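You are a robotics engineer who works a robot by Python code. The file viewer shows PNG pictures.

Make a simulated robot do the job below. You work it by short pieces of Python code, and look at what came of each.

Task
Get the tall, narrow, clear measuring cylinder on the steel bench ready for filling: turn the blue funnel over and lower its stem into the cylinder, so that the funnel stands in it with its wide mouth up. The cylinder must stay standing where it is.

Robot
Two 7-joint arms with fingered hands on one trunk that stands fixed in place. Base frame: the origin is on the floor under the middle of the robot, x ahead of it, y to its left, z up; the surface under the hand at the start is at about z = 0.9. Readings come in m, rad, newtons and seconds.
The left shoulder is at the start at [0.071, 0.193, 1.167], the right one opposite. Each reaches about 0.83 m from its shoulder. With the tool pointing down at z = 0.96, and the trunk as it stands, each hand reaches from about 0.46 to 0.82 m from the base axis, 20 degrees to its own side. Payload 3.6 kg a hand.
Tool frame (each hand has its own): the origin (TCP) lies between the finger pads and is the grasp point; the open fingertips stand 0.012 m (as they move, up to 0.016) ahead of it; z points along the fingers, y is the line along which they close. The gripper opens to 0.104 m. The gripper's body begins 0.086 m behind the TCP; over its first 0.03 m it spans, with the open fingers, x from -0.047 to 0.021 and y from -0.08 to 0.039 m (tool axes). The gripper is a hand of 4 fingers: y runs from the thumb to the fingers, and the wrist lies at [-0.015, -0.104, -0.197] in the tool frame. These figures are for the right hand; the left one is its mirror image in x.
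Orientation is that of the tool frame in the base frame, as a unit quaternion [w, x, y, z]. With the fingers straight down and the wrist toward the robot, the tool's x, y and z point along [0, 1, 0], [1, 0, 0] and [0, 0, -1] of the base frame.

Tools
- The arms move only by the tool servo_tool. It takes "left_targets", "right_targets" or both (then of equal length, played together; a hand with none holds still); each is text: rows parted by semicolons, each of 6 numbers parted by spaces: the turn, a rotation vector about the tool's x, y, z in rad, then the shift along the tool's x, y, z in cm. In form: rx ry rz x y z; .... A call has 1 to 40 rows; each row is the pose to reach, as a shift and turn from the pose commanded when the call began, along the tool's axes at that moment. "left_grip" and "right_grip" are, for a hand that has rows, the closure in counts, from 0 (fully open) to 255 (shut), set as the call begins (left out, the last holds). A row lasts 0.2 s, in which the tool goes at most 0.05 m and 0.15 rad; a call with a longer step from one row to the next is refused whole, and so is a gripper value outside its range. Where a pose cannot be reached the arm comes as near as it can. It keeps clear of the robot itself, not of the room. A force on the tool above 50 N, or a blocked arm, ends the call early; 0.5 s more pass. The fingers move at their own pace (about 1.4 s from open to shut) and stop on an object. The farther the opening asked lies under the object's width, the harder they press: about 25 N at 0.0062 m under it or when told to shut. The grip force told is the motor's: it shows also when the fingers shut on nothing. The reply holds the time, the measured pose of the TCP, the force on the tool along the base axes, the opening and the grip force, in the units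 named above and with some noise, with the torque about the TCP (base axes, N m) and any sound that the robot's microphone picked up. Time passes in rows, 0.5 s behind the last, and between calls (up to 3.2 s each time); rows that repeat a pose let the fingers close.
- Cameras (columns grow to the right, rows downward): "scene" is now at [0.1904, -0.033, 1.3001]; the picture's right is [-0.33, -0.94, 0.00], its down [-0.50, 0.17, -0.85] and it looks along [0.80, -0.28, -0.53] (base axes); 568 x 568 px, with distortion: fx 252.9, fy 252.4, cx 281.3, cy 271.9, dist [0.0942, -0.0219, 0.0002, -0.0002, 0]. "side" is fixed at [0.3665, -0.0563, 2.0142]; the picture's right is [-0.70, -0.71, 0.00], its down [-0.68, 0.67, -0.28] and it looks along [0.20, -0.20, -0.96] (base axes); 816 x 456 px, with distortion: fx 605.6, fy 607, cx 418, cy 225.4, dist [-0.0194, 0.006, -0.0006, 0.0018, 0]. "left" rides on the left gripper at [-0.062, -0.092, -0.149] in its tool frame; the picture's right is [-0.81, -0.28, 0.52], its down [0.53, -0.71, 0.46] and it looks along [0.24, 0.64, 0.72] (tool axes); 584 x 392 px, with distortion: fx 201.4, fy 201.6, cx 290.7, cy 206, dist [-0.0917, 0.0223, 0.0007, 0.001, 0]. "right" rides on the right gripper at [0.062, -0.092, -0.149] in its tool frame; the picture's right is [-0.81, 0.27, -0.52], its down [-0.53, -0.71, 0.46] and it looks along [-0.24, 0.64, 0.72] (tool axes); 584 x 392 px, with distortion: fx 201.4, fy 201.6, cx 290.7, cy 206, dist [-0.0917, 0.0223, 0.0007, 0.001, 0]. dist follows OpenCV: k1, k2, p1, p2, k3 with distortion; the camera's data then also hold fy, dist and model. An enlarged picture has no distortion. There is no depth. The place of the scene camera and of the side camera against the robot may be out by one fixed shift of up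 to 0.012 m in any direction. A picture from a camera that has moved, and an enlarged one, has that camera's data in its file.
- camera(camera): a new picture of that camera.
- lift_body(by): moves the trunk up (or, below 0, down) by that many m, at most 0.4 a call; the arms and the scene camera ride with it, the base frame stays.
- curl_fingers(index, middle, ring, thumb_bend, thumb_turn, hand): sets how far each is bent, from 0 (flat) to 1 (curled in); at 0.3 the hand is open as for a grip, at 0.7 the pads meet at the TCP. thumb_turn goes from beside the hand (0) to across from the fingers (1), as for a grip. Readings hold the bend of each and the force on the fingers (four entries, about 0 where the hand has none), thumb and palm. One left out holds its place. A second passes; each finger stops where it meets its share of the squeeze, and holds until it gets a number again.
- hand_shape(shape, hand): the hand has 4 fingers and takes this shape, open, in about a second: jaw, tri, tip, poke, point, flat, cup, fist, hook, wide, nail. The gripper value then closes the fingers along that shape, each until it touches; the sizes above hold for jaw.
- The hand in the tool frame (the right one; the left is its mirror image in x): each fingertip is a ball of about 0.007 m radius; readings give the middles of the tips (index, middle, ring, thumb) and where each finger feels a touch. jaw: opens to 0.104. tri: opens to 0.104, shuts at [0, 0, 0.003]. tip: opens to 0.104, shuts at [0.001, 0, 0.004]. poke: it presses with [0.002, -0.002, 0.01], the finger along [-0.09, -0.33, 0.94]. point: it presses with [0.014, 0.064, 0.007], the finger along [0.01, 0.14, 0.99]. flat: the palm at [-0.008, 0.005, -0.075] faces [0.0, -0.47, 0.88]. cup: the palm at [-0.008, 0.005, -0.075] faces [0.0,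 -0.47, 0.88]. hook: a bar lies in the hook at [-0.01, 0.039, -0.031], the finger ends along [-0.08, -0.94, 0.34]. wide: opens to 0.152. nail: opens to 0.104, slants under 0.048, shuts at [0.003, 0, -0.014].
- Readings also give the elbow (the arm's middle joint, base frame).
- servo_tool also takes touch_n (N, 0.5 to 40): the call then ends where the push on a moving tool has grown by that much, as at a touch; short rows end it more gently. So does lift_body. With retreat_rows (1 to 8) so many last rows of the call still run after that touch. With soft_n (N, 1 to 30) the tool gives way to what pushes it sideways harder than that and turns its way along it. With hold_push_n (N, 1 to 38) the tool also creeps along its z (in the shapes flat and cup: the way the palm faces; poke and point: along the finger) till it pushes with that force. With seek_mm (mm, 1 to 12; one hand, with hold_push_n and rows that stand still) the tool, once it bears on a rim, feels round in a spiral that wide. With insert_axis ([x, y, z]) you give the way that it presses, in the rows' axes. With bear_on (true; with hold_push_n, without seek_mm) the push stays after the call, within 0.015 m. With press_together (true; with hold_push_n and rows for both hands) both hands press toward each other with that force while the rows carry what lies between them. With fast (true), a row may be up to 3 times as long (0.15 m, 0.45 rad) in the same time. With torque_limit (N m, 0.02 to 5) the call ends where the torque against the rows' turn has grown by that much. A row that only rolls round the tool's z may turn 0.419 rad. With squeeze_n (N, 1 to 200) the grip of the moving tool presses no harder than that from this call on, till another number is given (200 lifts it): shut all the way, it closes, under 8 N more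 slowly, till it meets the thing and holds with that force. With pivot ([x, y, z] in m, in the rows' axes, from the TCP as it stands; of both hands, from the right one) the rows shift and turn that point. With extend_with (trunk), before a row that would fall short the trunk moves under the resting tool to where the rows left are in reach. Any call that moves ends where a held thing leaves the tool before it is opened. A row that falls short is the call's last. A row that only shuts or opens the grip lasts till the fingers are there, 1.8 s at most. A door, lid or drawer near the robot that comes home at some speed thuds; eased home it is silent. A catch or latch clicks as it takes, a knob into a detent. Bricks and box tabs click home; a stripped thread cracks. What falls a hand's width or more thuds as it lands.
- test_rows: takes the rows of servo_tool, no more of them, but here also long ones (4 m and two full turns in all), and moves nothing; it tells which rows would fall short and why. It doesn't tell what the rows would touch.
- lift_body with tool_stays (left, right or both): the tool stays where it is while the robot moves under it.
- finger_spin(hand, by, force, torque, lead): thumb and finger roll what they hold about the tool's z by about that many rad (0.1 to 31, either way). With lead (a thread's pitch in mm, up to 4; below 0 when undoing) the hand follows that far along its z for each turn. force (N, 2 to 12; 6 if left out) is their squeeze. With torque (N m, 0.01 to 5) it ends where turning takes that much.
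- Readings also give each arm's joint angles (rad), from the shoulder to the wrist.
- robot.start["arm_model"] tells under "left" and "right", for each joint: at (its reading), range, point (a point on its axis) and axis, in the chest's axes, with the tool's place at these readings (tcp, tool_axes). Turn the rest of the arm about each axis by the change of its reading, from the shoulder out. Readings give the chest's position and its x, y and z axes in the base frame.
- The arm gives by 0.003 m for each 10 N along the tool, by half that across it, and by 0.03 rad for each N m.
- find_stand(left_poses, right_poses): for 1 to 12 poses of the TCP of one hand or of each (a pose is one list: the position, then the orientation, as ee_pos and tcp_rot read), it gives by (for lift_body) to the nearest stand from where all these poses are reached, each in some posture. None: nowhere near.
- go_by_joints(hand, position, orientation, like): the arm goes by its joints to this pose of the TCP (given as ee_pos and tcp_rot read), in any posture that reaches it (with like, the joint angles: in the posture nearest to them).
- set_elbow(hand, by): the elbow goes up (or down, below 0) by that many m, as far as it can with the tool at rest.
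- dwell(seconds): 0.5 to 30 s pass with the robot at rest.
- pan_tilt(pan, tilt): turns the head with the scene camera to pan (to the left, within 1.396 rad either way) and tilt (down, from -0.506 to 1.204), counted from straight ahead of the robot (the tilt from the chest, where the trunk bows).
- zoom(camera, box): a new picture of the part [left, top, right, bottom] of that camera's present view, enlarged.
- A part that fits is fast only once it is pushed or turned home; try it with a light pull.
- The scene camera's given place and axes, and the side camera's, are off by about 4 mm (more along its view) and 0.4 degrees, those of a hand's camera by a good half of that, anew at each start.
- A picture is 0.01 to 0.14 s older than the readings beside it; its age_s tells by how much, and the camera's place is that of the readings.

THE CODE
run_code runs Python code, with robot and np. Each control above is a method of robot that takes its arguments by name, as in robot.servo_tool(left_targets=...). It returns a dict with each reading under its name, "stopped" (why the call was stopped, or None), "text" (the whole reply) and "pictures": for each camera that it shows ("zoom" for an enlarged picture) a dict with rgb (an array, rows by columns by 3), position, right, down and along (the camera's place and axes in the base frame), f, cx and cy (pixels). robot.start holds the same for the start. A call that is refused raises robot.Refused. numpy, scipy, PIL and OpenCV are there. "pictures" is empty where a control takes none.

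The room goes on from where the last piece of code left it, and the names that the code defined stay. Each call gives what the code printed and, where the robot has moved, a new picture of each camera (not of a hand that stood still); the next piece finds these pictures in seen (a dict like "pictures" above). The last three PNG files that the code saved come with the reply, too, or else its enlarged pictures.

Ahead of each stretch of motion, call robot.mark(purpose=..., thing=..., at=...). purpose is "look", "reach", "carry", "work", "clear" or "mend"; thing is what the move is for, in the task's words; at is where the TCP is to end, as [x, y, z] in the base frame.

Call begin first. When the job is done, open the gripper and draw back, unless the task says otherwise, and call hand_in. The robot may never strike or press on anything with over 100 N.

Request:
begin()

```text
The code runs in /workdir/runs/start0.
t: 0.0
left_ee_pos: [0.484, 0.0386, 1.3743]
left_tcp_rot: [0.0, 0.708, 0.706, 0.0]
left_wrist_force: [-0.4, -0.3, 0.7]
left_moment: [0.03, -0.02, -0.01]
left_width: 0.1036
left_gripper_force: 0.0
left_shape: jaw
left_bend: [0.3, 0.3, 0.3, 0.3, 0.97]
left_finger forces: [0.1, 0.0, 0.0, 0.0, 0.1, 0.0]
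left_fingertips: [[-0.0059, 0.0579, 0.0029], [0.0108, 0.0584, 0.0041], [0.0284, 0.0603, -0.0003], [0.0009, -0.0594, 0.0017]]
left_joint angles: [2.747, 0.258, -1.147, 1.204, -1.698, 1.99, -2.213]
left_elbow: [0.3036, 0.2448, 1.3703]
right_ee_pos: [0.4269, -0.3662, 1.3515]
right_tcp_rot: [0.0, 0.707, 0.707, 0.001]
right_wrist_force: [0.0, -0.8, 0.0]
right_moment: [0.0, -0.02, 0.02]
right_width: 0.1034
right_gripper_force: 0.0
right_shape: jaw
right_bend: [0.3, 0.3, 0.3, 0.3, 0.97]
right_finger forces: [0.0, 0.0, 0.1, 0.0, 0.0, 0.0]
right_fingertips: [[0.0066, 0.0573, 0.0039], [-0.0113, 0.0592, 0.0038], [-0.028, 0.0591, 0.0004], [-0.0001, -0.0588, 0.0018]]
right_joint angles: [0.469, 2.229, 0.67, 1.412, 2.082, -1.548, 0.253]
right_elbow: [0.0995, -0.4247, 1.3728]
trunk travel left (down, up): [-0.4, 0.136]
chest position: [0.0518, 0.0008, 1.1754]
chest axes: [[0.8808, 0.0, -0.4734], [0.0, 1.0, 0.0], [0.4734, 0.0, 0.8808]]
head pan, tilt: [-0.333, 0.557]
at 0 s; pictures: scene, right, left, side
```

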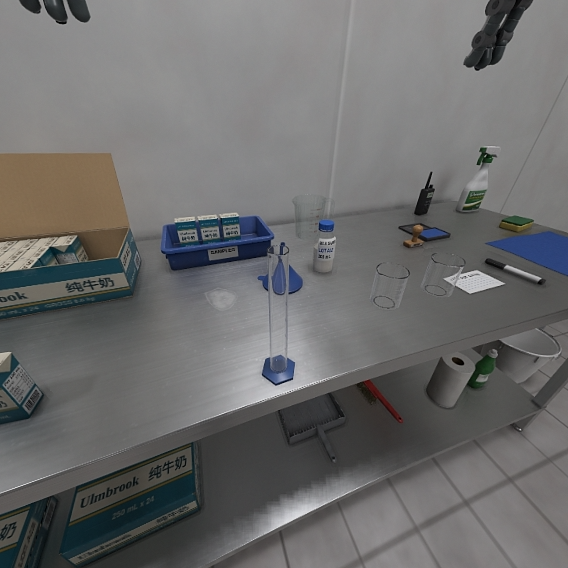

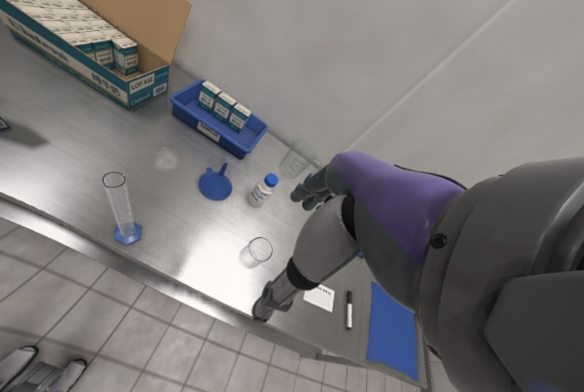

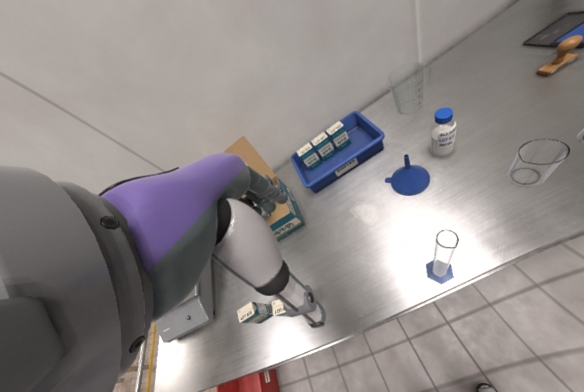

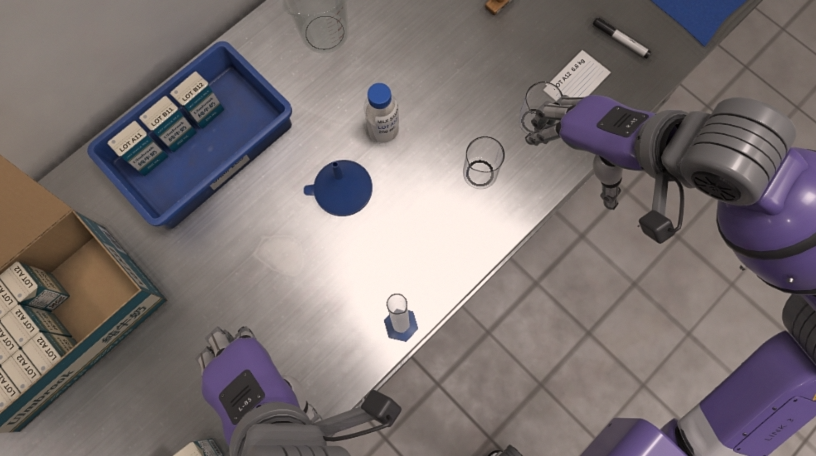

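```python
import numpy as np, cv2, json
from PIL import Image
s=robot.start
print(s.keys())
print(s['arm_model'])
for k,v in s['pictures'].items():
    print(k,{a:b for a,b in v.items() if a!='rgb'})
Z={}
def zm(name,cam,box):
    r=robot.zoom(camera=cam,box=box)
    p=r['pictures']['zoom']; Z[name]=p
    Image.fromarray(p['rgb']).save(name+'.png')
    print(name,p['rgb'].shape,{a:b for a,b in p.items() if a!='rgb'})
    return p
zm('sc1','scene',[235,225,330,320])
zm('sd1','side',[290,140,400,230])
zm('sd2','side',[350,275,450,355])
```

```text
dict_keys(['stopped', 'text', 't', 'left_ee_pos', 'left_tcp_rot', 'left_wrist_force', 'left_moment', 'left_width', 'left_gripper_force', 'left_shape', 'left_bend', 'left_finger forces', 'left_fingertips', 'left_joint angles', 'left_elbow', 'right_ee_pos', 'right_tcp_rot', 'right_wrist_force', 'right_moment', 'right_width', 'right_gripper_force', 'right_shape', 'right_bend', 'right_finger forces', 'right_fingertips', 'right_joint angles', 'right_elbow', 'trunk travel left (down, up)', 'chest position', 'chest axes', 'head pan, tilt', 'pictures', 'arm_model'])
{'left': {'at': [2.74785, 0.25796, -1.14581, 1.2048, -1.69821, 1.98915, -2.21378], 'range': [[-1.15192, 2.96706], [-0.40143, 2.56563], [-2.56563, 2.56563], [0.03491, 2.51327], [-2.86234, 2.86234], [-2.00713, 2.00713], [-3.00197, 3.00197]], 'point': [[0.02, 0.1246, 0.0], [0.02, 0.1926, 0.0], [0.0547, 0.2165, 0.0836], [0.1272, 0.2465, 0.2895], [0.1275, 0.1952, 0.3714], [0.1002, 0.052, 0.5022], [0.1501, 0.052, 0.4792]], 'axis': [[0.0, -1.0, 0.0], [-0.9235, 0.0, 0.3836], [-0.3709, -0.2551, -0.893], [0.8817, -0.3987, -0.2523], [0.1395, 0.7313, -0.6677], [0.335, 0.5997, 0.7268], [-0.9082, -0.0001, 0.4186]], 'slides': [False, False, False, False, False, False, False], 'tcp': [0.2855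, 0.037, 0.3779], 'tool_axes': [[-0.0001, 1.0, -0.0001], [0.8809, 0.0002, 0.4734], [0.4734, 0.0, -0.8809]]}, 'right': {'at': [0.47037, 2.22931, 0.67073, 1.41127, 2.08288, -1.54811, 0.25255], 'range': [[-1.15192, 2.96706], [-0.40143, 2.56563], [-2.56563, 2.56563], [0.03491, 2.51327], [-2.86234, 2.86234], [-2.00713, 2.00713], [-3.00197, 3.00197]], 'point': [[0.02, -0.1246, 0.0], [0.02, -0.1926, 0.0], [-0.006, -0.2666, 0.0511], [-0.0527, -0.4283, 0.1933], [-0.0236, -0.4298, 0.2855], [0.0597, -0.3809, 0.4558], [0.1096, -0.3809, 0.4328]], 'axis': [[0.0, -1.0, 0.0], [-0.8914, 0.0, -0.4532], [-0.2773, -0.7909, 0.5455], [-0.8348, 0.4794, 0.2707], [0.4255, 0.2498, 0.8698], [0.1045, -0.9683, 0.2269], [0.9083, 0.0, -0.4183]], 'slides': [False, False, False, False, False, False, False], 'tcp': [0.2451, -0.3659, 0.3316], 'tool_axes': [[0.0, 1.0, 0.0], [0.8807, 0.0001, 0.4737], [0.4737, 0.0, -0.8807]]}}
scene {'position': array([ 0.1904, -0.033 ,  1.3001]), 'right': array([-0.3271, -0.945 ,  0.    ]), 'down': array([-0.4991,  0.1727, -0.8491]), 'along': array([ 0.8024, -0.2777, -0.5282]), 'f': 252.9, 'cx': 281.3, 'cy': 271.9, 'fy': 252.4, 'dist': array([ 0.0942, -0.0219,  0.0002, -0.0002,  0.    ]), 'model': 'radial', 'age_s': 0.103}
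right {'position': array([ 0.3345, -0.3058,  1.5006]), 'right': array([ 0.2749, -0.8095,  0.5188]), 'down': array([-0.7127, -0.5337, -0.4552]), 'along': array([ 0.6454, -0.2446, -0.7237]), 'f': 201.4, 'cx': 290.7, 'cy': 206.0, 'fy': 201.6, 'dist': array([-0.0917,  0.0223,  0.0007,  0.001 ,  0.    ]), 'model': 'radial', 'age_s': 0.088}
left {'position': array([ 0.3922, -0.0243,  1.5232]), 'right': array([-0.275 , -0.8105, -0.5173]), 'down': array([-0.7129,  0.5328, -0.4559]), 'along': array([ 0.6452,  0.2434, -0.7242]), 'f': 201.4, 'cx': 290.7, 'cy': 206.0, 'fy': 201.6, 'dist': array([-0.0917,  0.0223,  0.0007,  0.001 ,  0.    ]), 'model': 'radial', 'age_s': 0.08}
side {'position': array([ 0.3665, -0.0563,  2.0142]), 'right': array([-0.7019, -0.7123,  0.    ]), 'down': array([-0.6836,  0.6737, -0.2807]), 'along': array([ 0.1999, -0.197 , -0.9598]), 'f': 605.6, 'cx': 418.0, 'cy': 225.4, 'fy': 607.0, 'dist': array([-0.0194,  0.006 , -0.0006,  0.0018,  0.    ]), 'model': 'radial', 'age_s': 0.074}
sc1 (568, 568, 3) {'position': array([ 0.1904, -0.033 ,  1.3001]), 'right': array([-0.3271, -0.945 ,  0.    ]), 'down': array([-0.4991,  0.1727, -0.8491]), 'along': array([ 0.8024, -0.2777, -0.5282]), 'f': 1514.6, 'cx': 276.7, 'cy': 280.4, 'age_s': 0.103}
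sd1 (453, 816, 3) {'position': array([ 0.3665, -0.0563,  2.0142]), 'right': array([-0.7019, -0.7123,  0.    ]), 'down': array([-0.6836,  0.6737, -0.2807]), 'along': array([ 0.1999, -0.197 , -0.9598]), 'f': 3044.9, 'cx': 775.7, 'cy': 429.2, 'age_s': 0.074}
sd2 (453, 816, 3) {'position': array([ 0.3665, -0.0563,  2.0142]), 'right': array([-0.7019, -0.7123,  0.    ]), 'down': array([-0.6836,  0.6737, -0.2807]), 'along': array([ 0.1999, -0.197 , -0.9598]), 'f': 3423.9, 'cx': 510.2, 'cy': -280.0, 'age_s': 0.074}
at 0 s; pictures: sc1.png, sd1.png, sd2.png
```

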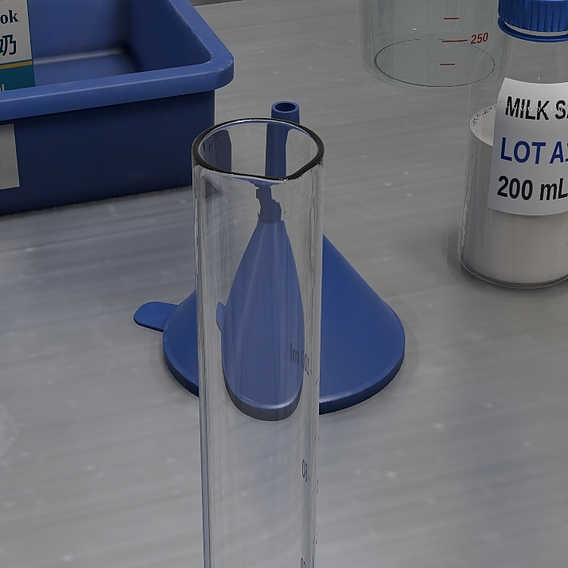

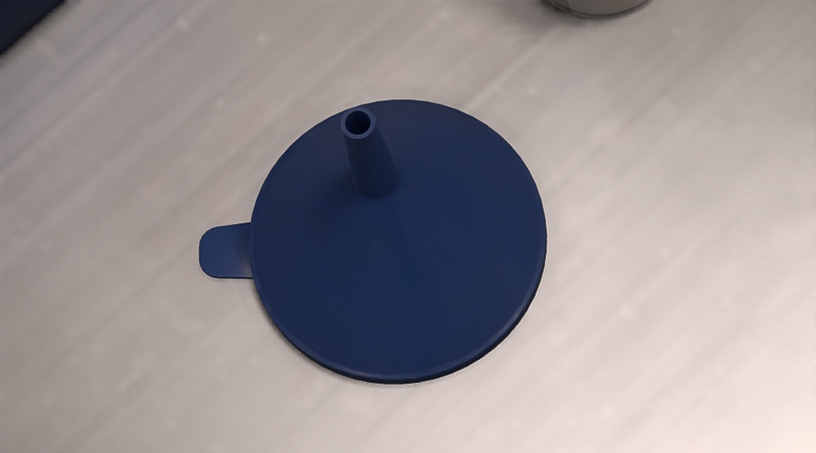

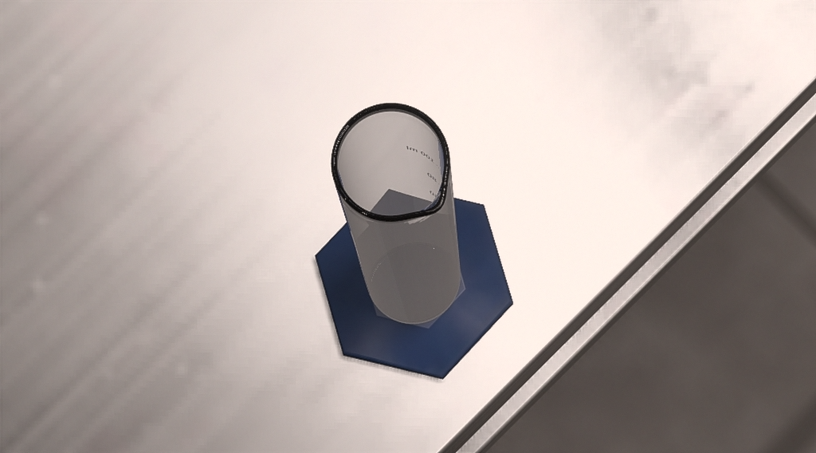

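```python
zm('r1','right',[175,145,260,215])
zm('l1','left',[365,140,455,210])
zm('sc2','scene',[235,310,330,405])
```

```text
r1 (391, 584, 3) {'position': array([ 0.3345, -0.3058,  1.5006]), 'right': array([ 0.2749, -0.8095,  0.5188]), 'down': array([-0.7127, -0.5337, -0.4552]), 'along': array([ 0.6454, -0.2446, -0.7237]), 'f': 1084.1, 'cx': 699.1, 'cy': 341.7, 'age_s': 0.088}
l1 (391, 584, 3) {'position': array([ 0.3922, -0.0243,  1.5232]), 'right': array([-0.275 , -0.8105, -0.5173]), 'down': array([-0.7129,  0.5328, -0.4559]), 'along': array([ 0.6452,  0.2434, -0.7242]), 'f': 1056.7, 'cx': -364.3, 'cy': 369.6, 'age_s': 0.08}
sc2 (568, 568, 3) {'position': array([ 0.1904, -0.033 ,  1.3001]), 'right': array([-0.3271, -0.945 ,  0.    ]), 'down': array([-0.4991,  0.1727, -0.8491]), 'along': array([ 0.8024, -0.2777, -0.5282]), 'f': 1519.6, 'cx': 276.6, 'cy': -221.6, 'age_s': 0.103}
at 0 s; pictures: r1.png, l1.png, sc2.png
```

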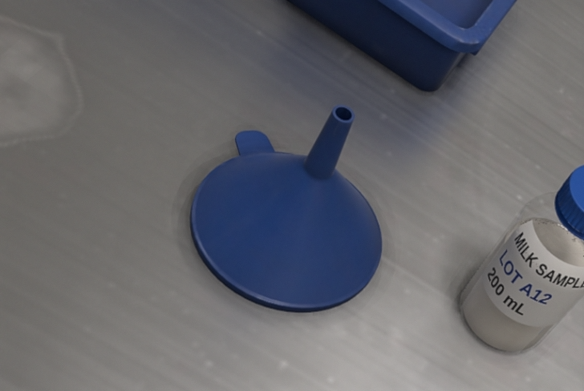

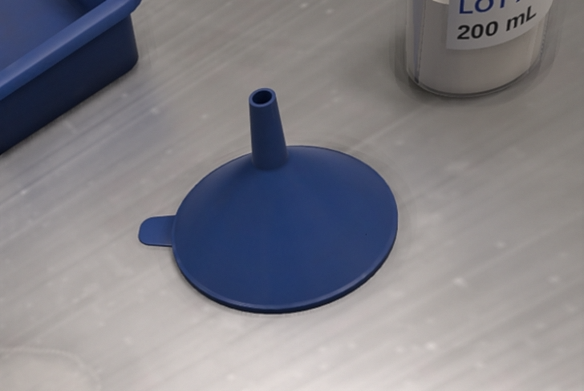

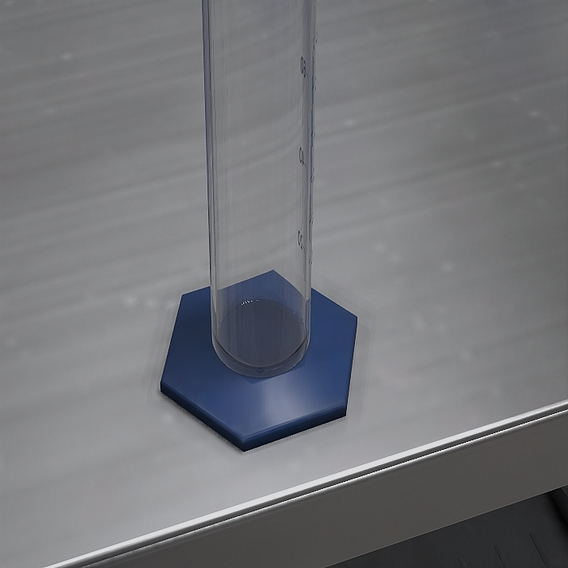

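```python
zm('r2','right',[70,160,185,255])
zm('l2','left',[395,215,500,295])
```

```text
r2 (391, 584, 3) {'position': array([ 0.3345, -0.3058,  1.5006]), 'right': array([ 0.2749, -0.8095,  0.5188]), 'down': array([-0.7127, -0.5337, -0.4552]), 'along': array([ 0.6454, -0.2446, -0.7237]), 'f': 755.3, 'cx': 951.1, 'cy': 190.3, 'age_s': 0.088}
l2 (391, 584, 3) {'position': array([ 0.3922, -0.0243,  1.5232]), 'right': array([-0.275 , -0.8105, -0.5173]), 'down': array([-0.7129,  0.5328, -0.4559]), 'along': array([ 0.6452,  0.2434, -0.7242]), 'f': 898.0, 'cx': -455.1, 'cy': -40.9, 'age_s': 0.08}
at 0 s; pictures: r2.png, l2.png
```

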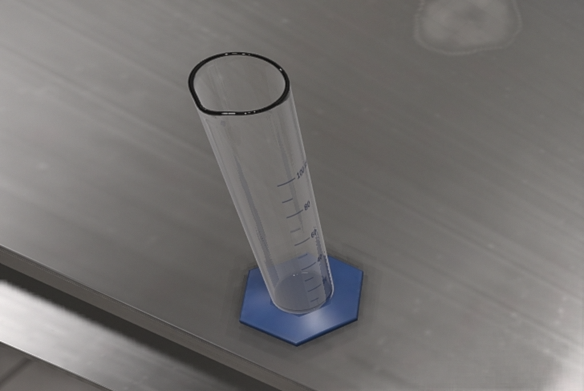

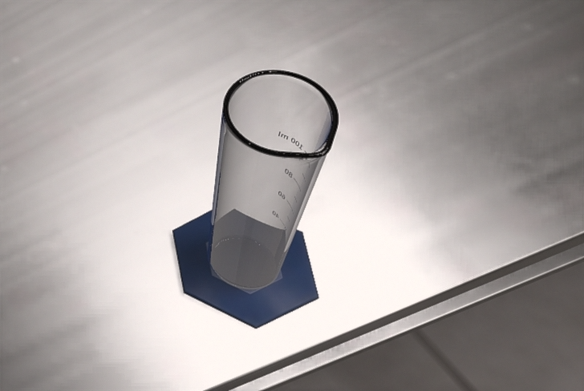

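```python
def ray(p,uv):
    u,v=uv
    if 'dist' in p:
        K=np.array([[p['f'],0,p['cx']],[0,p['fy'],p['cy']],[0,0,1]])
        x,y=cv2.undistortPoints(np.array([[[u,v]]],float),K,np.array(p['dist']))[0,0]
    else:
        x=(u-p['cx'])/p['f'];y=(v-p['cy'])/p['f']
    d=p['along']+x*p['right']+y*p['down']
    return np.array(p['position']),d/np.linalg.norm(d)
def tri(obs,verbose=True):
    A=np.zeros((3,3));b=np.zeros(3);rs=[]
    for n,uv in obs:
        o,d=ray(Z[n] if isinstance(n,str) else n,uv);M=np.eye(3)-np.outer(d,d);A+=M;b+=M@o;rs.append((o,d))
    x=np.linalg.solve(A,b)
    if verbose: print(np.round(x,4),[np.round((np.eye(3)-np.outer(d,d))@(o-x)*1000,1) for o,d in rs])
    return x
def onz(n,uv,z):
    o,d=ray(Z[n] if isinstance(n,str) else n,uv);return o+d*(z-o[2])/d[2]
def proj(p,X):
    if isinstance(p,str):p=Z[p]
    X=np.atleast_2d(X)-p['position']
    c=np.stack([X@p['right'],X@p['down'],X@p['along']],1)
    if 'dist' in p:
        K=np.array([[p['f'],0,p['cx']],[0,p['fy'],p['cy']],[0,0,1]])
        return cv2.projectPoints(c,np.zeros(3),np.zeros(3),K,np.array(p['dist']))[0][:,0]
    return np.stack([p['cx']+p['f']*c[:,0]/c[:,2],p['cy']+p['f']*c[:,1]/c[:,2]],1)
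tip=[('sc1',(286,107)),('sd1',(358.5,122.5)),('r1',(343.5,113.5)),('l1',(262.5,96.5))]
mouth=[('sc1',(258,148)),('sd2',(391,160.5)),('r2',(239,83)),('l2',(281,113))]
for o in (tip,mouth):
    tri(o);tri(o[2:]);tri(o[:2])
# hexagon corners
print('hex')
tri([('sc2',(243,438)),('sd2',(443,377)),('l2',(256,327))])
tri([('sc2',(346,404)),('sd2',(513,303)),('l2',(319,296)),('r2',(297,343))])
tri([('sc2',(357,317)),('sd2',(485,205)),('l2',(303,232)),('r2',(358,318))])
tri([('sc2',(160,380)),('sd2',(343,354)),('l2',(184,292))])
print('tab')
tri([('sc1',(135,316)),('sd1',(200,252)),('r1',(249,131)),('l1',(140,232))])
```

```text
[ 0.7565 -0.2308  1.0201] [array([-2.3, -1.6, -3.4]), array([-0.7, -3.9,  0.4]), array([1.1, 5. , 1.8]), array([1.9, 0.4, 1.2])]
[ 0.7522 -0.2271  1.0288] [array([-0.4,  0.1, -0.4]), array([ 0.4, -0.1,  0.4])]
[ 0.7584 -0.2349  1.0145] [array([ 0.3,  0.9, -0. ]), array([-0.3, -0.9,  0. ])]
[ 0.4837 -0.1274  1.1465] [array([-1.8, -2. , -2.1]), array([ 1.6, -3.4,  0.5]), array([0.2, 3.8, 2.1]), array([ 0. ,  1.7, -0.4])]
[ 0.4829 -0.1245  1.1505] [array([ 0.2, -0.1,  0.1]), array([-0.2,  0.1, -0.1])]
[ 0.486  -0.131   1.1422] [array([ 0.1,  0.2, -0. ]), array([-0.1, -0.2,  0. ])]
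hex
[ 0.4571 -0.1134  0.8961] [array([ 0.2, -1.4,  0.4]), array([ 0.4, -2.1,  0.1]), array([-0.6,  3.5, -0.5])]
[ 0.4571 -0.1445  0.9028] [array([-2.5, -1.9, -1.1]), array([ 0.8, -3.2,  0.3]), array([ 0.2,  2. , -0.4]), array([1.5, 3.1, 1.2])]
[ 0.4862 -0.16    0.9011] [array([-2.3, -1.6, -1.1]), array([ 0.8, -3.6,  0.4]), array([ 0.1,  2. , -0.4]), array([1.4, 3.2, 1.1])]
[ 0.4851 -0.0956  0.8952] [array([ 0.2, -1.4,  0.3]), array([ 0.4, -2.1,  0.1]), array([-0.6,  3.6, -0.5])]
tab
[ 0.81   -0.1718  0.892 ] [array([-2.6, -0.3, -3.8]), array([-0.7, -5.2,  0.3]), array([1.7, 5.1, 2.5]), array([1.6, 0.4, 1. ])]
at 0 s; pictures: none, as the robot has not moved
```

```python
zm('sdh','side',[500,60,816,260])
zm('rh','right',[220,130,460,330])
zm('sc3','scene',[285,180,475,330])
```

```text
sdh (453, 816, 3) {'position': array([ 0.3665, -0.0563,  2.0142]), 'right': array([-0.7019, -0.7123,  0.    ]), 'down': array([-0.6836,  0.6737, -0.2807]), 'along': array([ 0.1999, -0.197 , -0.9598]), 'f': 1366.2, 'cx': -135.4, 'cy': 373.9, 'age_s': 0.074}
rh (391, 584, 3) {'position': array([ 0.3345, -0.3058,  1.5006]), 'right': array([ 0.2749, -0.8095,  0.5188]), 'down': array([-0.7127, -0.5337, -0.4552]), 'along': array([ 0.6454, -0.2446, -0.7237]), 'f': 365.6, 'cx': 192.7, 'cy': 147.8, 'age_s': 0.088}
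sc3 (568, 568, 3) {'position': array([ 0.1904, -0.033 ,  1.3001]), 'right': array([-0.3271, -0.945 ,  0.    ]), 'down': array([-0.4991,  0.1727, -0.8491]), 'along': array([ 0.8024, -0.2777, -0.5282]), 'f': 789.9, 'cx': -11.5, 'cy': 335.6, 'age_s': 0.103}
at 0 s; pictures: sdh.png, rh.png, sc3.png
```

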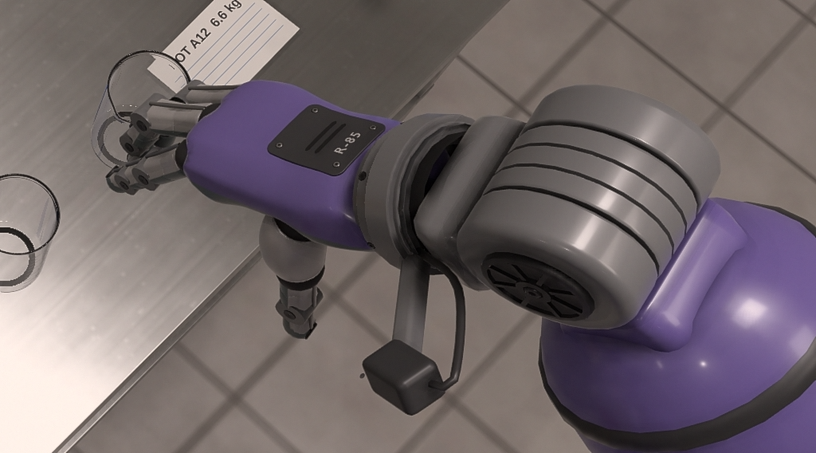

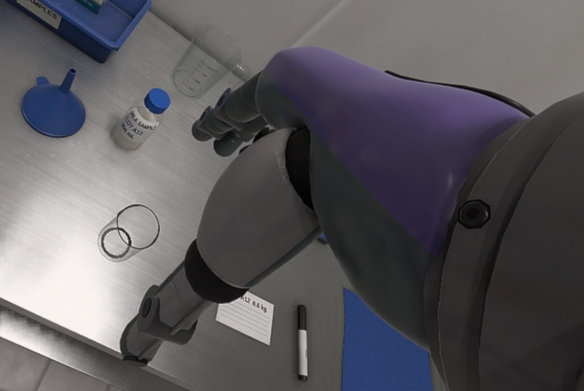

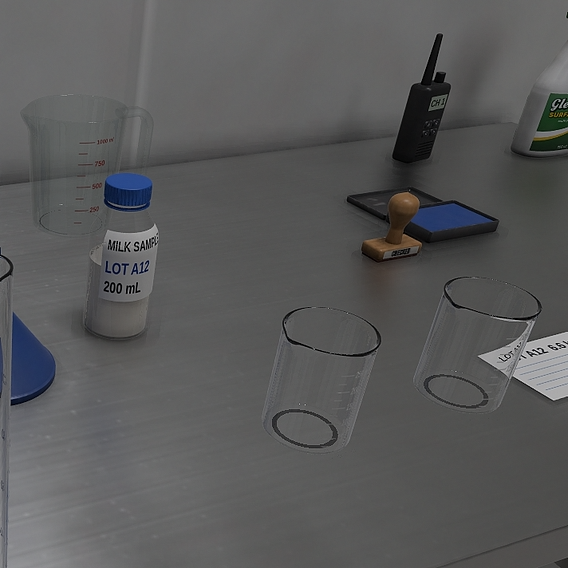

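```python
from scipy.optimize import least_squares
from scipy.spatial.transform import Rotation as Rot
Z['scene0']=s['pictures']['scene'];Z['side0']=s['pictures']['side'];Z['left0']=s['pictures']['left'];Z['right0']=s['pictures']['right']
camof=lambda n:{'sc':0,'sd':1,'si':1}.get(n[:2],2 if n[0]=='r' else 3)
pts={'tip':tip,'mouth':mouth,
'h1':[('sc2',(243,438)),('sd2',(443,377)),('l2',(256,327))],
'h2':[('sc2',(346,404)),('sd2',(513,303)),('l2',(319,296)),('r2',(297,343))],
'h3':[('sc2',(357,317)),('sd2',(485,205)),('l2',(303,232)),('r2',(358,318))],
'h4':[('sc2',(160,380)),('sd2',(343,354)),('l2',(184,292))],
'cap':[('sc3',(128,181)),('side0',(379,94)),('left0',(444.5,113.5)),('right0',(272,179))],
'bk1':[('sc3',(332,331)),('side0',(485,154)),('rh',(136,227))],
}
def adj(p,c,x):
    q=dict(p);dp=x[c*6:c*6+3]+(x[24:27] if c<2 else 0);R=Rot.from_rotvec(x[c*6+3:c*6+6]).as_matrix()
    q['position']=p['position']+dp
    for k in('right','down','along'):q[k]=R@p[k]
    return q
names=list(pts)
X0=np.array([tri(pts[k],False) for k in names])
def res(x):
    r=[]
    P=x[27:].reshape(-1,3)
    for i,k in enumerate(names):
        for n,uv in pts[k]:
            sig=1.0 if n.endswith('0') else 1.5
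            r+=list((proj(adj(Z[n],camof(n),x),P[i])[0]-uv)/sig)
    for c in range(4):
        f=1 if c<2 else .55
        r+=list(x[c*6:c*6+3]/(0.003*f))+list(x[c*6+3:c*6+6]/(np.radians(.28)*f))
    r+=list(x[24:27]/0.006)
    r+=list((P[0+1,:2]-(P[2,:2]+P[4,:2])/2)/0.0007)  # cylinder vertical
    r+=list((P[2:6,2]-P[2:6,2].mean())/0.0005)
    return np.array(r)
sol=least_squares(res,np.r_[np.zeros(27),X0.ravel()],x_scale=1e-3)
xa=sol.x
print(np.round(xa[:24].reshape(4,6)*1000,1),np.round(xa[24:27]*1000,1),np.abs(sol.fun).max())
cov=np.linalg.inv(sol.jac.T@sol.jac)
for i,k in enumerate(names):print(k,np.round(xa[27+3*i:30+3*i],4),np.round(np.sqrt(np.diag(cov))[27+3*i:30+3*i]*1000,1))
A={n:adj(Z[n],camof(n),xa) for n in Z}
```

```text
[[  2.9   4.4   1.6  15.   -9.9   0.4]
 [ -5.2  -3.6  -0.1  11.1 -17.6   0.7]
 [  0.4   0.6   0.9   0.   -3.9  -0.5]
 [  0.3  -0.8  -1.3  11.4  -9.9   0.7]] [-9.4  3.4  5.7] 9.135281773357937
tip [ 0.7634 -0.2251  1.0206] [2.9 1.7 3.6]
mouth [ 0.486  -0.1222  1.1485] [1.5 1.4 2.5]
h1 [ 0.4645 -0.1032  0.891 ] [1.7 1.6 4.5]
h2 [ 0.4647 -0.1372  0.8912] [1.7 1.6 4.4]
h3 [ 0.4948 -0.1524  0.8909] [1.7 1.6 4.4]
h4 [ 0.4921 -0.0854  0.8914] [1.8 1.6 4.5]
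cap [ 0.7969 -0.3682  1.046 ] [3.8 2.6 4.1]
bk1 [ 0.5946 -0.4423  0.9842] [2.7 2.9 4.3]
at 0 s; pictures: none, as the robot has not moved
```

```python
def report(x):
    P=x[27:].reshape(-1,3)
    for i,k in enumerate(names):
        print(k,np.round(P[i],4),[(n,np.round(proj(adj(Z[n],camof(n),x),P[i])[0]-uv,1).tolist()) for n,uv in pts[k]])
report(xa)
zm('sd3','side',[345,70,525,200])
zm('l3','left',[410,95,584,200])
zm('r3','right',[225,160,305,285])
```

```text
tip [ 0.7634 -0.2251  1.0206] [('sc1', [1.2, -0.7]), ('sd1', [-1.1, 0.1]), ('r1', [0.4, 0.1]), ('l1', [0.2, 1.5])]
mouth [ 0.486  -0.1222  1.1485] [('sc1', [0.8, -0.3]), ('sd2', [3.8, 0.7]), ('r2', [-1.1, 0.7]), ('l2', [5.2, 0.3])]
h1 [ 0.4645 -0.1032  0.891 ] [('sc2', [-1.1, -0.1]), ('sd2', [-2.7, -0.3]), ('l2', [-2.8, -1.5])]
h2 [ 0.4647 -0.1372  0.8912] [('sc2', [-0.9, 0.2]), ('sd2', [1.3, -0.7]), ('l2', [-0.8, 0.9]), ('r2', [0.6, -0.2])]
h3 [ 0.4948 -0.1524  0.8909] [('sc2', [-2.0, -0.5]), ('sd2', [-1.7, -0.5]), ('l2', [-2.3, -0.5]), ('r2', [0.2, -1.8])]
h4 [ 0.4921 -0.0854  0.8914] [('sc2', [1.9, 1.1]), ('sd2', [-0.8, 0.4]), ('l2', [-1.6, -1.0])]
cap [ 0.7969 -0.3682  1.046 ] [('sc3', [0.7, -0.1]), ('side0', [0.1, 0.1]), ('left0', [-0.8, 0.0]), ('right0', [0.0, 0.0])]
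bk1 [ 0.5946 -0.4423  0.9842] [('sc3', [-1.5, -0.2]), ('side0', [1.2, 0.5]), ('rh', [1.3, 0.5])]
sd3 (453, 816, 3) {'position': array([ 0.3665, -0.0563,  2.0142]), 'right': array([-0.7019, -0.7123,  0.    ]), 'down': array([-0.6836,  0.6737, -0.2807]), 'along': array([ 0.1999, -0.197 , -0.9598]), 'f': 2109.1, 'cx': 349.0, 'cy': 540.7, 'age_s': 0.074}
l3 (391, 584, 3) {'position': array([ 0.3922, -0.0243,  1.5232]), 'right': array([-0.275 , -0.8105, -0.5173]), 'down': array([-0.7129,  0.5328, -0.4559]), 'along': array([ 0.6452,  0.2434, -0.7242]), 'f': 595.6, 'cx': -363.7, 'cy': 385.1, 'age_s': 0.08}
r3 (391, 584, 3) {'position': array([ 0.3345, -0.3058,  1.5006]), 'right': array([ 0.2749, -0.8095,  0.5188]), 'down': array([-0.7127, -0.5337, -0.4552]), 'along': array([ 0.6454, -0.2446, -0.7237]), 'f': 618.1, 'cx': 373.0, 'cy': 143.3, 'age_s': 0.088}
at 0 s; pictures: sd3.png, l3.png, r3.png
```

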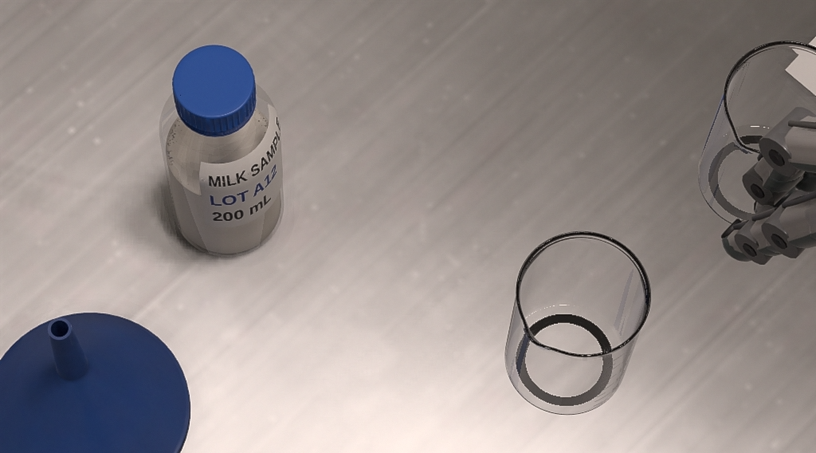

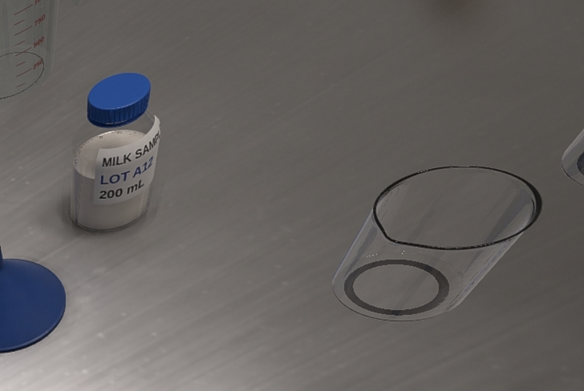

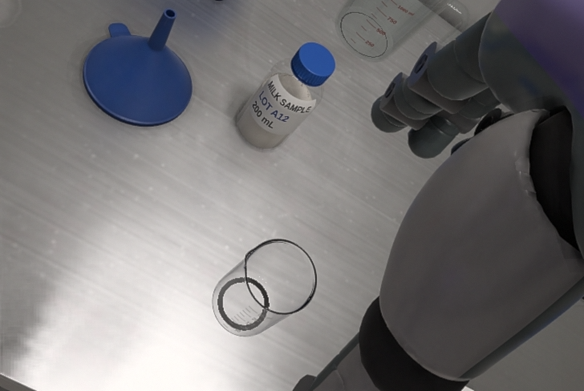

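```python
pts['cap']=[('sc3',(128,181)),('sd3',(213.5,80)),('l3',(119,90.5)),('r3',(314.5,58.5))]
pts['bk1']=[('sc3',(332,331)),('sd3',(583.5,293.5)),('r3',(280,276.5)),('l3',(458,206))]
pts['bk1b']=[('sc3',(305,428)),('sd3',(565,360)),('r3',(243,304)),('l3',(395.5,287))]
names=list(pts);X0=np.array([tri(pts[k],False) for k in names])
def res(x):
    r=[]
    P=x[27:].reshape(-1,3)
    for i,k in enumerate(names):
        for n,uv in pts[k]:
            sig=2.5 if k.startswith('bk') else 1.3
            r+=list((proj(adj(Z[n],camof(n),x),P[i])[0]-uv)/sig)
    for c in range(4):
        f=1 if c<2 else .55
        r+=list(x[c*6:c*6+3]/(0.003*f))+list(x[c*6+3:c*6+6]/(np.radians(.28)*f))
    r+=list(x[24:27]/0.006)
    r+=list((P[1,:2]-(P[5,:2]+P[4,:2])/2)/0.0007)
    r+=list((P[2:6,2]-P[2:6,2].mean())/0.0005)
    return np.array(r)
sol=least_squares(res,np.r_[np.zeros(27),X0.ravel()],x_scale=1e-3)
xa=sol.x
print(np.round(xa[:24].reshape(4,6)*1000,1),np.round(xa[24:27]*1000,1),np.abs(sol.fun).max())
cov=np.linalg.inv(sol.jac.T@sol.jac)
for i,k in enumerate(names):print(k,np.round(xa[27+3*i:30+3*i],4),np.round(np.sqrt(np.diag(cov))[27+3*i:30+3*i]*1000,1))
report(xa)
A={n:adj(Z[n],camof(n),xa) for n in Z}
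# funnel outline, as (radius,height) about the vertical axis through the tip
T=xa[27:30]
def mask(p):
    im=p['rgb'].astype(float);return (im[...,2]-im[...,0]>18)&(im[...,2]>1.35*im[...,0])
outs=[]
for n in('l1','r1','sc1'):
    im=cv2.resize(Z[n]['rgb'],None,fx=2,fy=2,interpolation=cv2.INTER_CUBIC)
    for r_,z_ in[(0.006,T[2]),(0.008,T[2]-0.045),(0.057,T[2]-0.117),(0.057,T[2]-0.123)]:
        th=np.linspace(0,2*np.pi,60)
        for u,v in proj(A[n],np.c_[T[0]+r_*np.cos(th),T[1]+r_*np.sin(th),np.full(60,z_)]):
            cv2.circle(im,(int(2*u+1),int(2*v+1)),1,(255,255,0),-1)
    Image.fromarray(im).save('ov_'+n+'.png')
```

```text
[[-0.5  1.3  1.8 -2.4 -5.3 -1.6]
 [-0.3  0.4 -1.  -0.3 -1.2  2.3]
 [-0.9 -0.7  1.6  0.6  2.2 -1.1]
 [ 1.2  0.2 -1.8  0.2  2.7  1.7]] [-3.2  6.6  3.3] 1.7735053914422083
tip [ 0.7538 -0.2269  1.0244] [2.7 1.6 3.4]
mouth [ 0.4831 -0.1238  1.1491] [1.5 1.4 2.4]
h1 [ 0.4554 -0.1083  0.9033] [1.6 1.5 4.1]
h2 [ 0.4565 -0.1413  0.9031] [1.6 1.5 4.1]
h3 [ 0.4853 -0.1566  0.9029] [1.7 1.5 4.1]
h4 [ 0.4828 -0.0905  0.9032] [1.7 1.6 4.1]
cap [ 0.7888 -0.3689  1.051 ] [3.1 2.2 3.5]
bk1 [ 0.5871 -0.4415  0.9943] [2.4 2.8 4.2]
bk1b [ 0.5882 -0.441   0.8985] [2.5 3.  5.3]
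tip [ 0.7538 -0.2269  1.0244] [('sc1', [0.1, -0.3]), ('sd1', [-0.4, -0.4]), ('r1', [-0.4, 0.2]), ('l1', [0.4, 0.6])]
mouth [ 0.4831 -0.1238  1.1491] [('sc1', [-0.1, 0.1]), ('sd2', [0.2, 0.2]), ('r2', [0.6, -0.4]), ('l2', [-0.6, -0.5])]
h1 [ 0.4554 -0.1083  0.9033] [('sc2', [0.1, 0.6]), ('sd2', [-0.5, -0.1]), ('l2', [0.4, -0.5])]
h2 [ 0.4565 -0.1413  0.9031] [('sc2', [-0.7, -0.2]), ('sd2', [0.2, -1.1]), ('l2', [0.1, 0.7]), ('r2', [-0.6, 0.7])]
h3 [ 0.4853 -0.1566  0.9029] [('sc2', [0.2, -0.6]), ('sd2', [0.0, 0.1]), ('l2', [0.7, 0.0]), ('r2', [-1.2, 0.1])]
h4 [ 0.4828 -0.0905  0.9032] [('sc2', [0.2, 0.3]), ('sd2', [0.2, 0.5]), ('l2', [0.1, -0.5])]
cap [ 0.7888 -0.3689  1.051 ] [('sc3', [0.7, -0.2]), ('sd3', [-0.4, 1.0]), ('l3', [-0.5, 0.4]), ('r3', [2.3, 0.1])]
bk1 [ 0.5871 -0.4415  0.9943] [('sc3', [-0.1, -1.1]), ('sd3', [2.3, 0.5]), ('r3', [1.2, -0.3]), ('l3', [-1.7, 0.8])]
bk1b [ 0.5882 -0.441   0.8985] [('sc3', [-1.0, 0.5]), ('sd3', [0.6, -0.1]), ('r3', [-0.0, -1.2]), ('l3', [0.5, 0.0])]
at 0 s; pictures: ov_l1.png, ov_r1.png, ov_sc1.png
```

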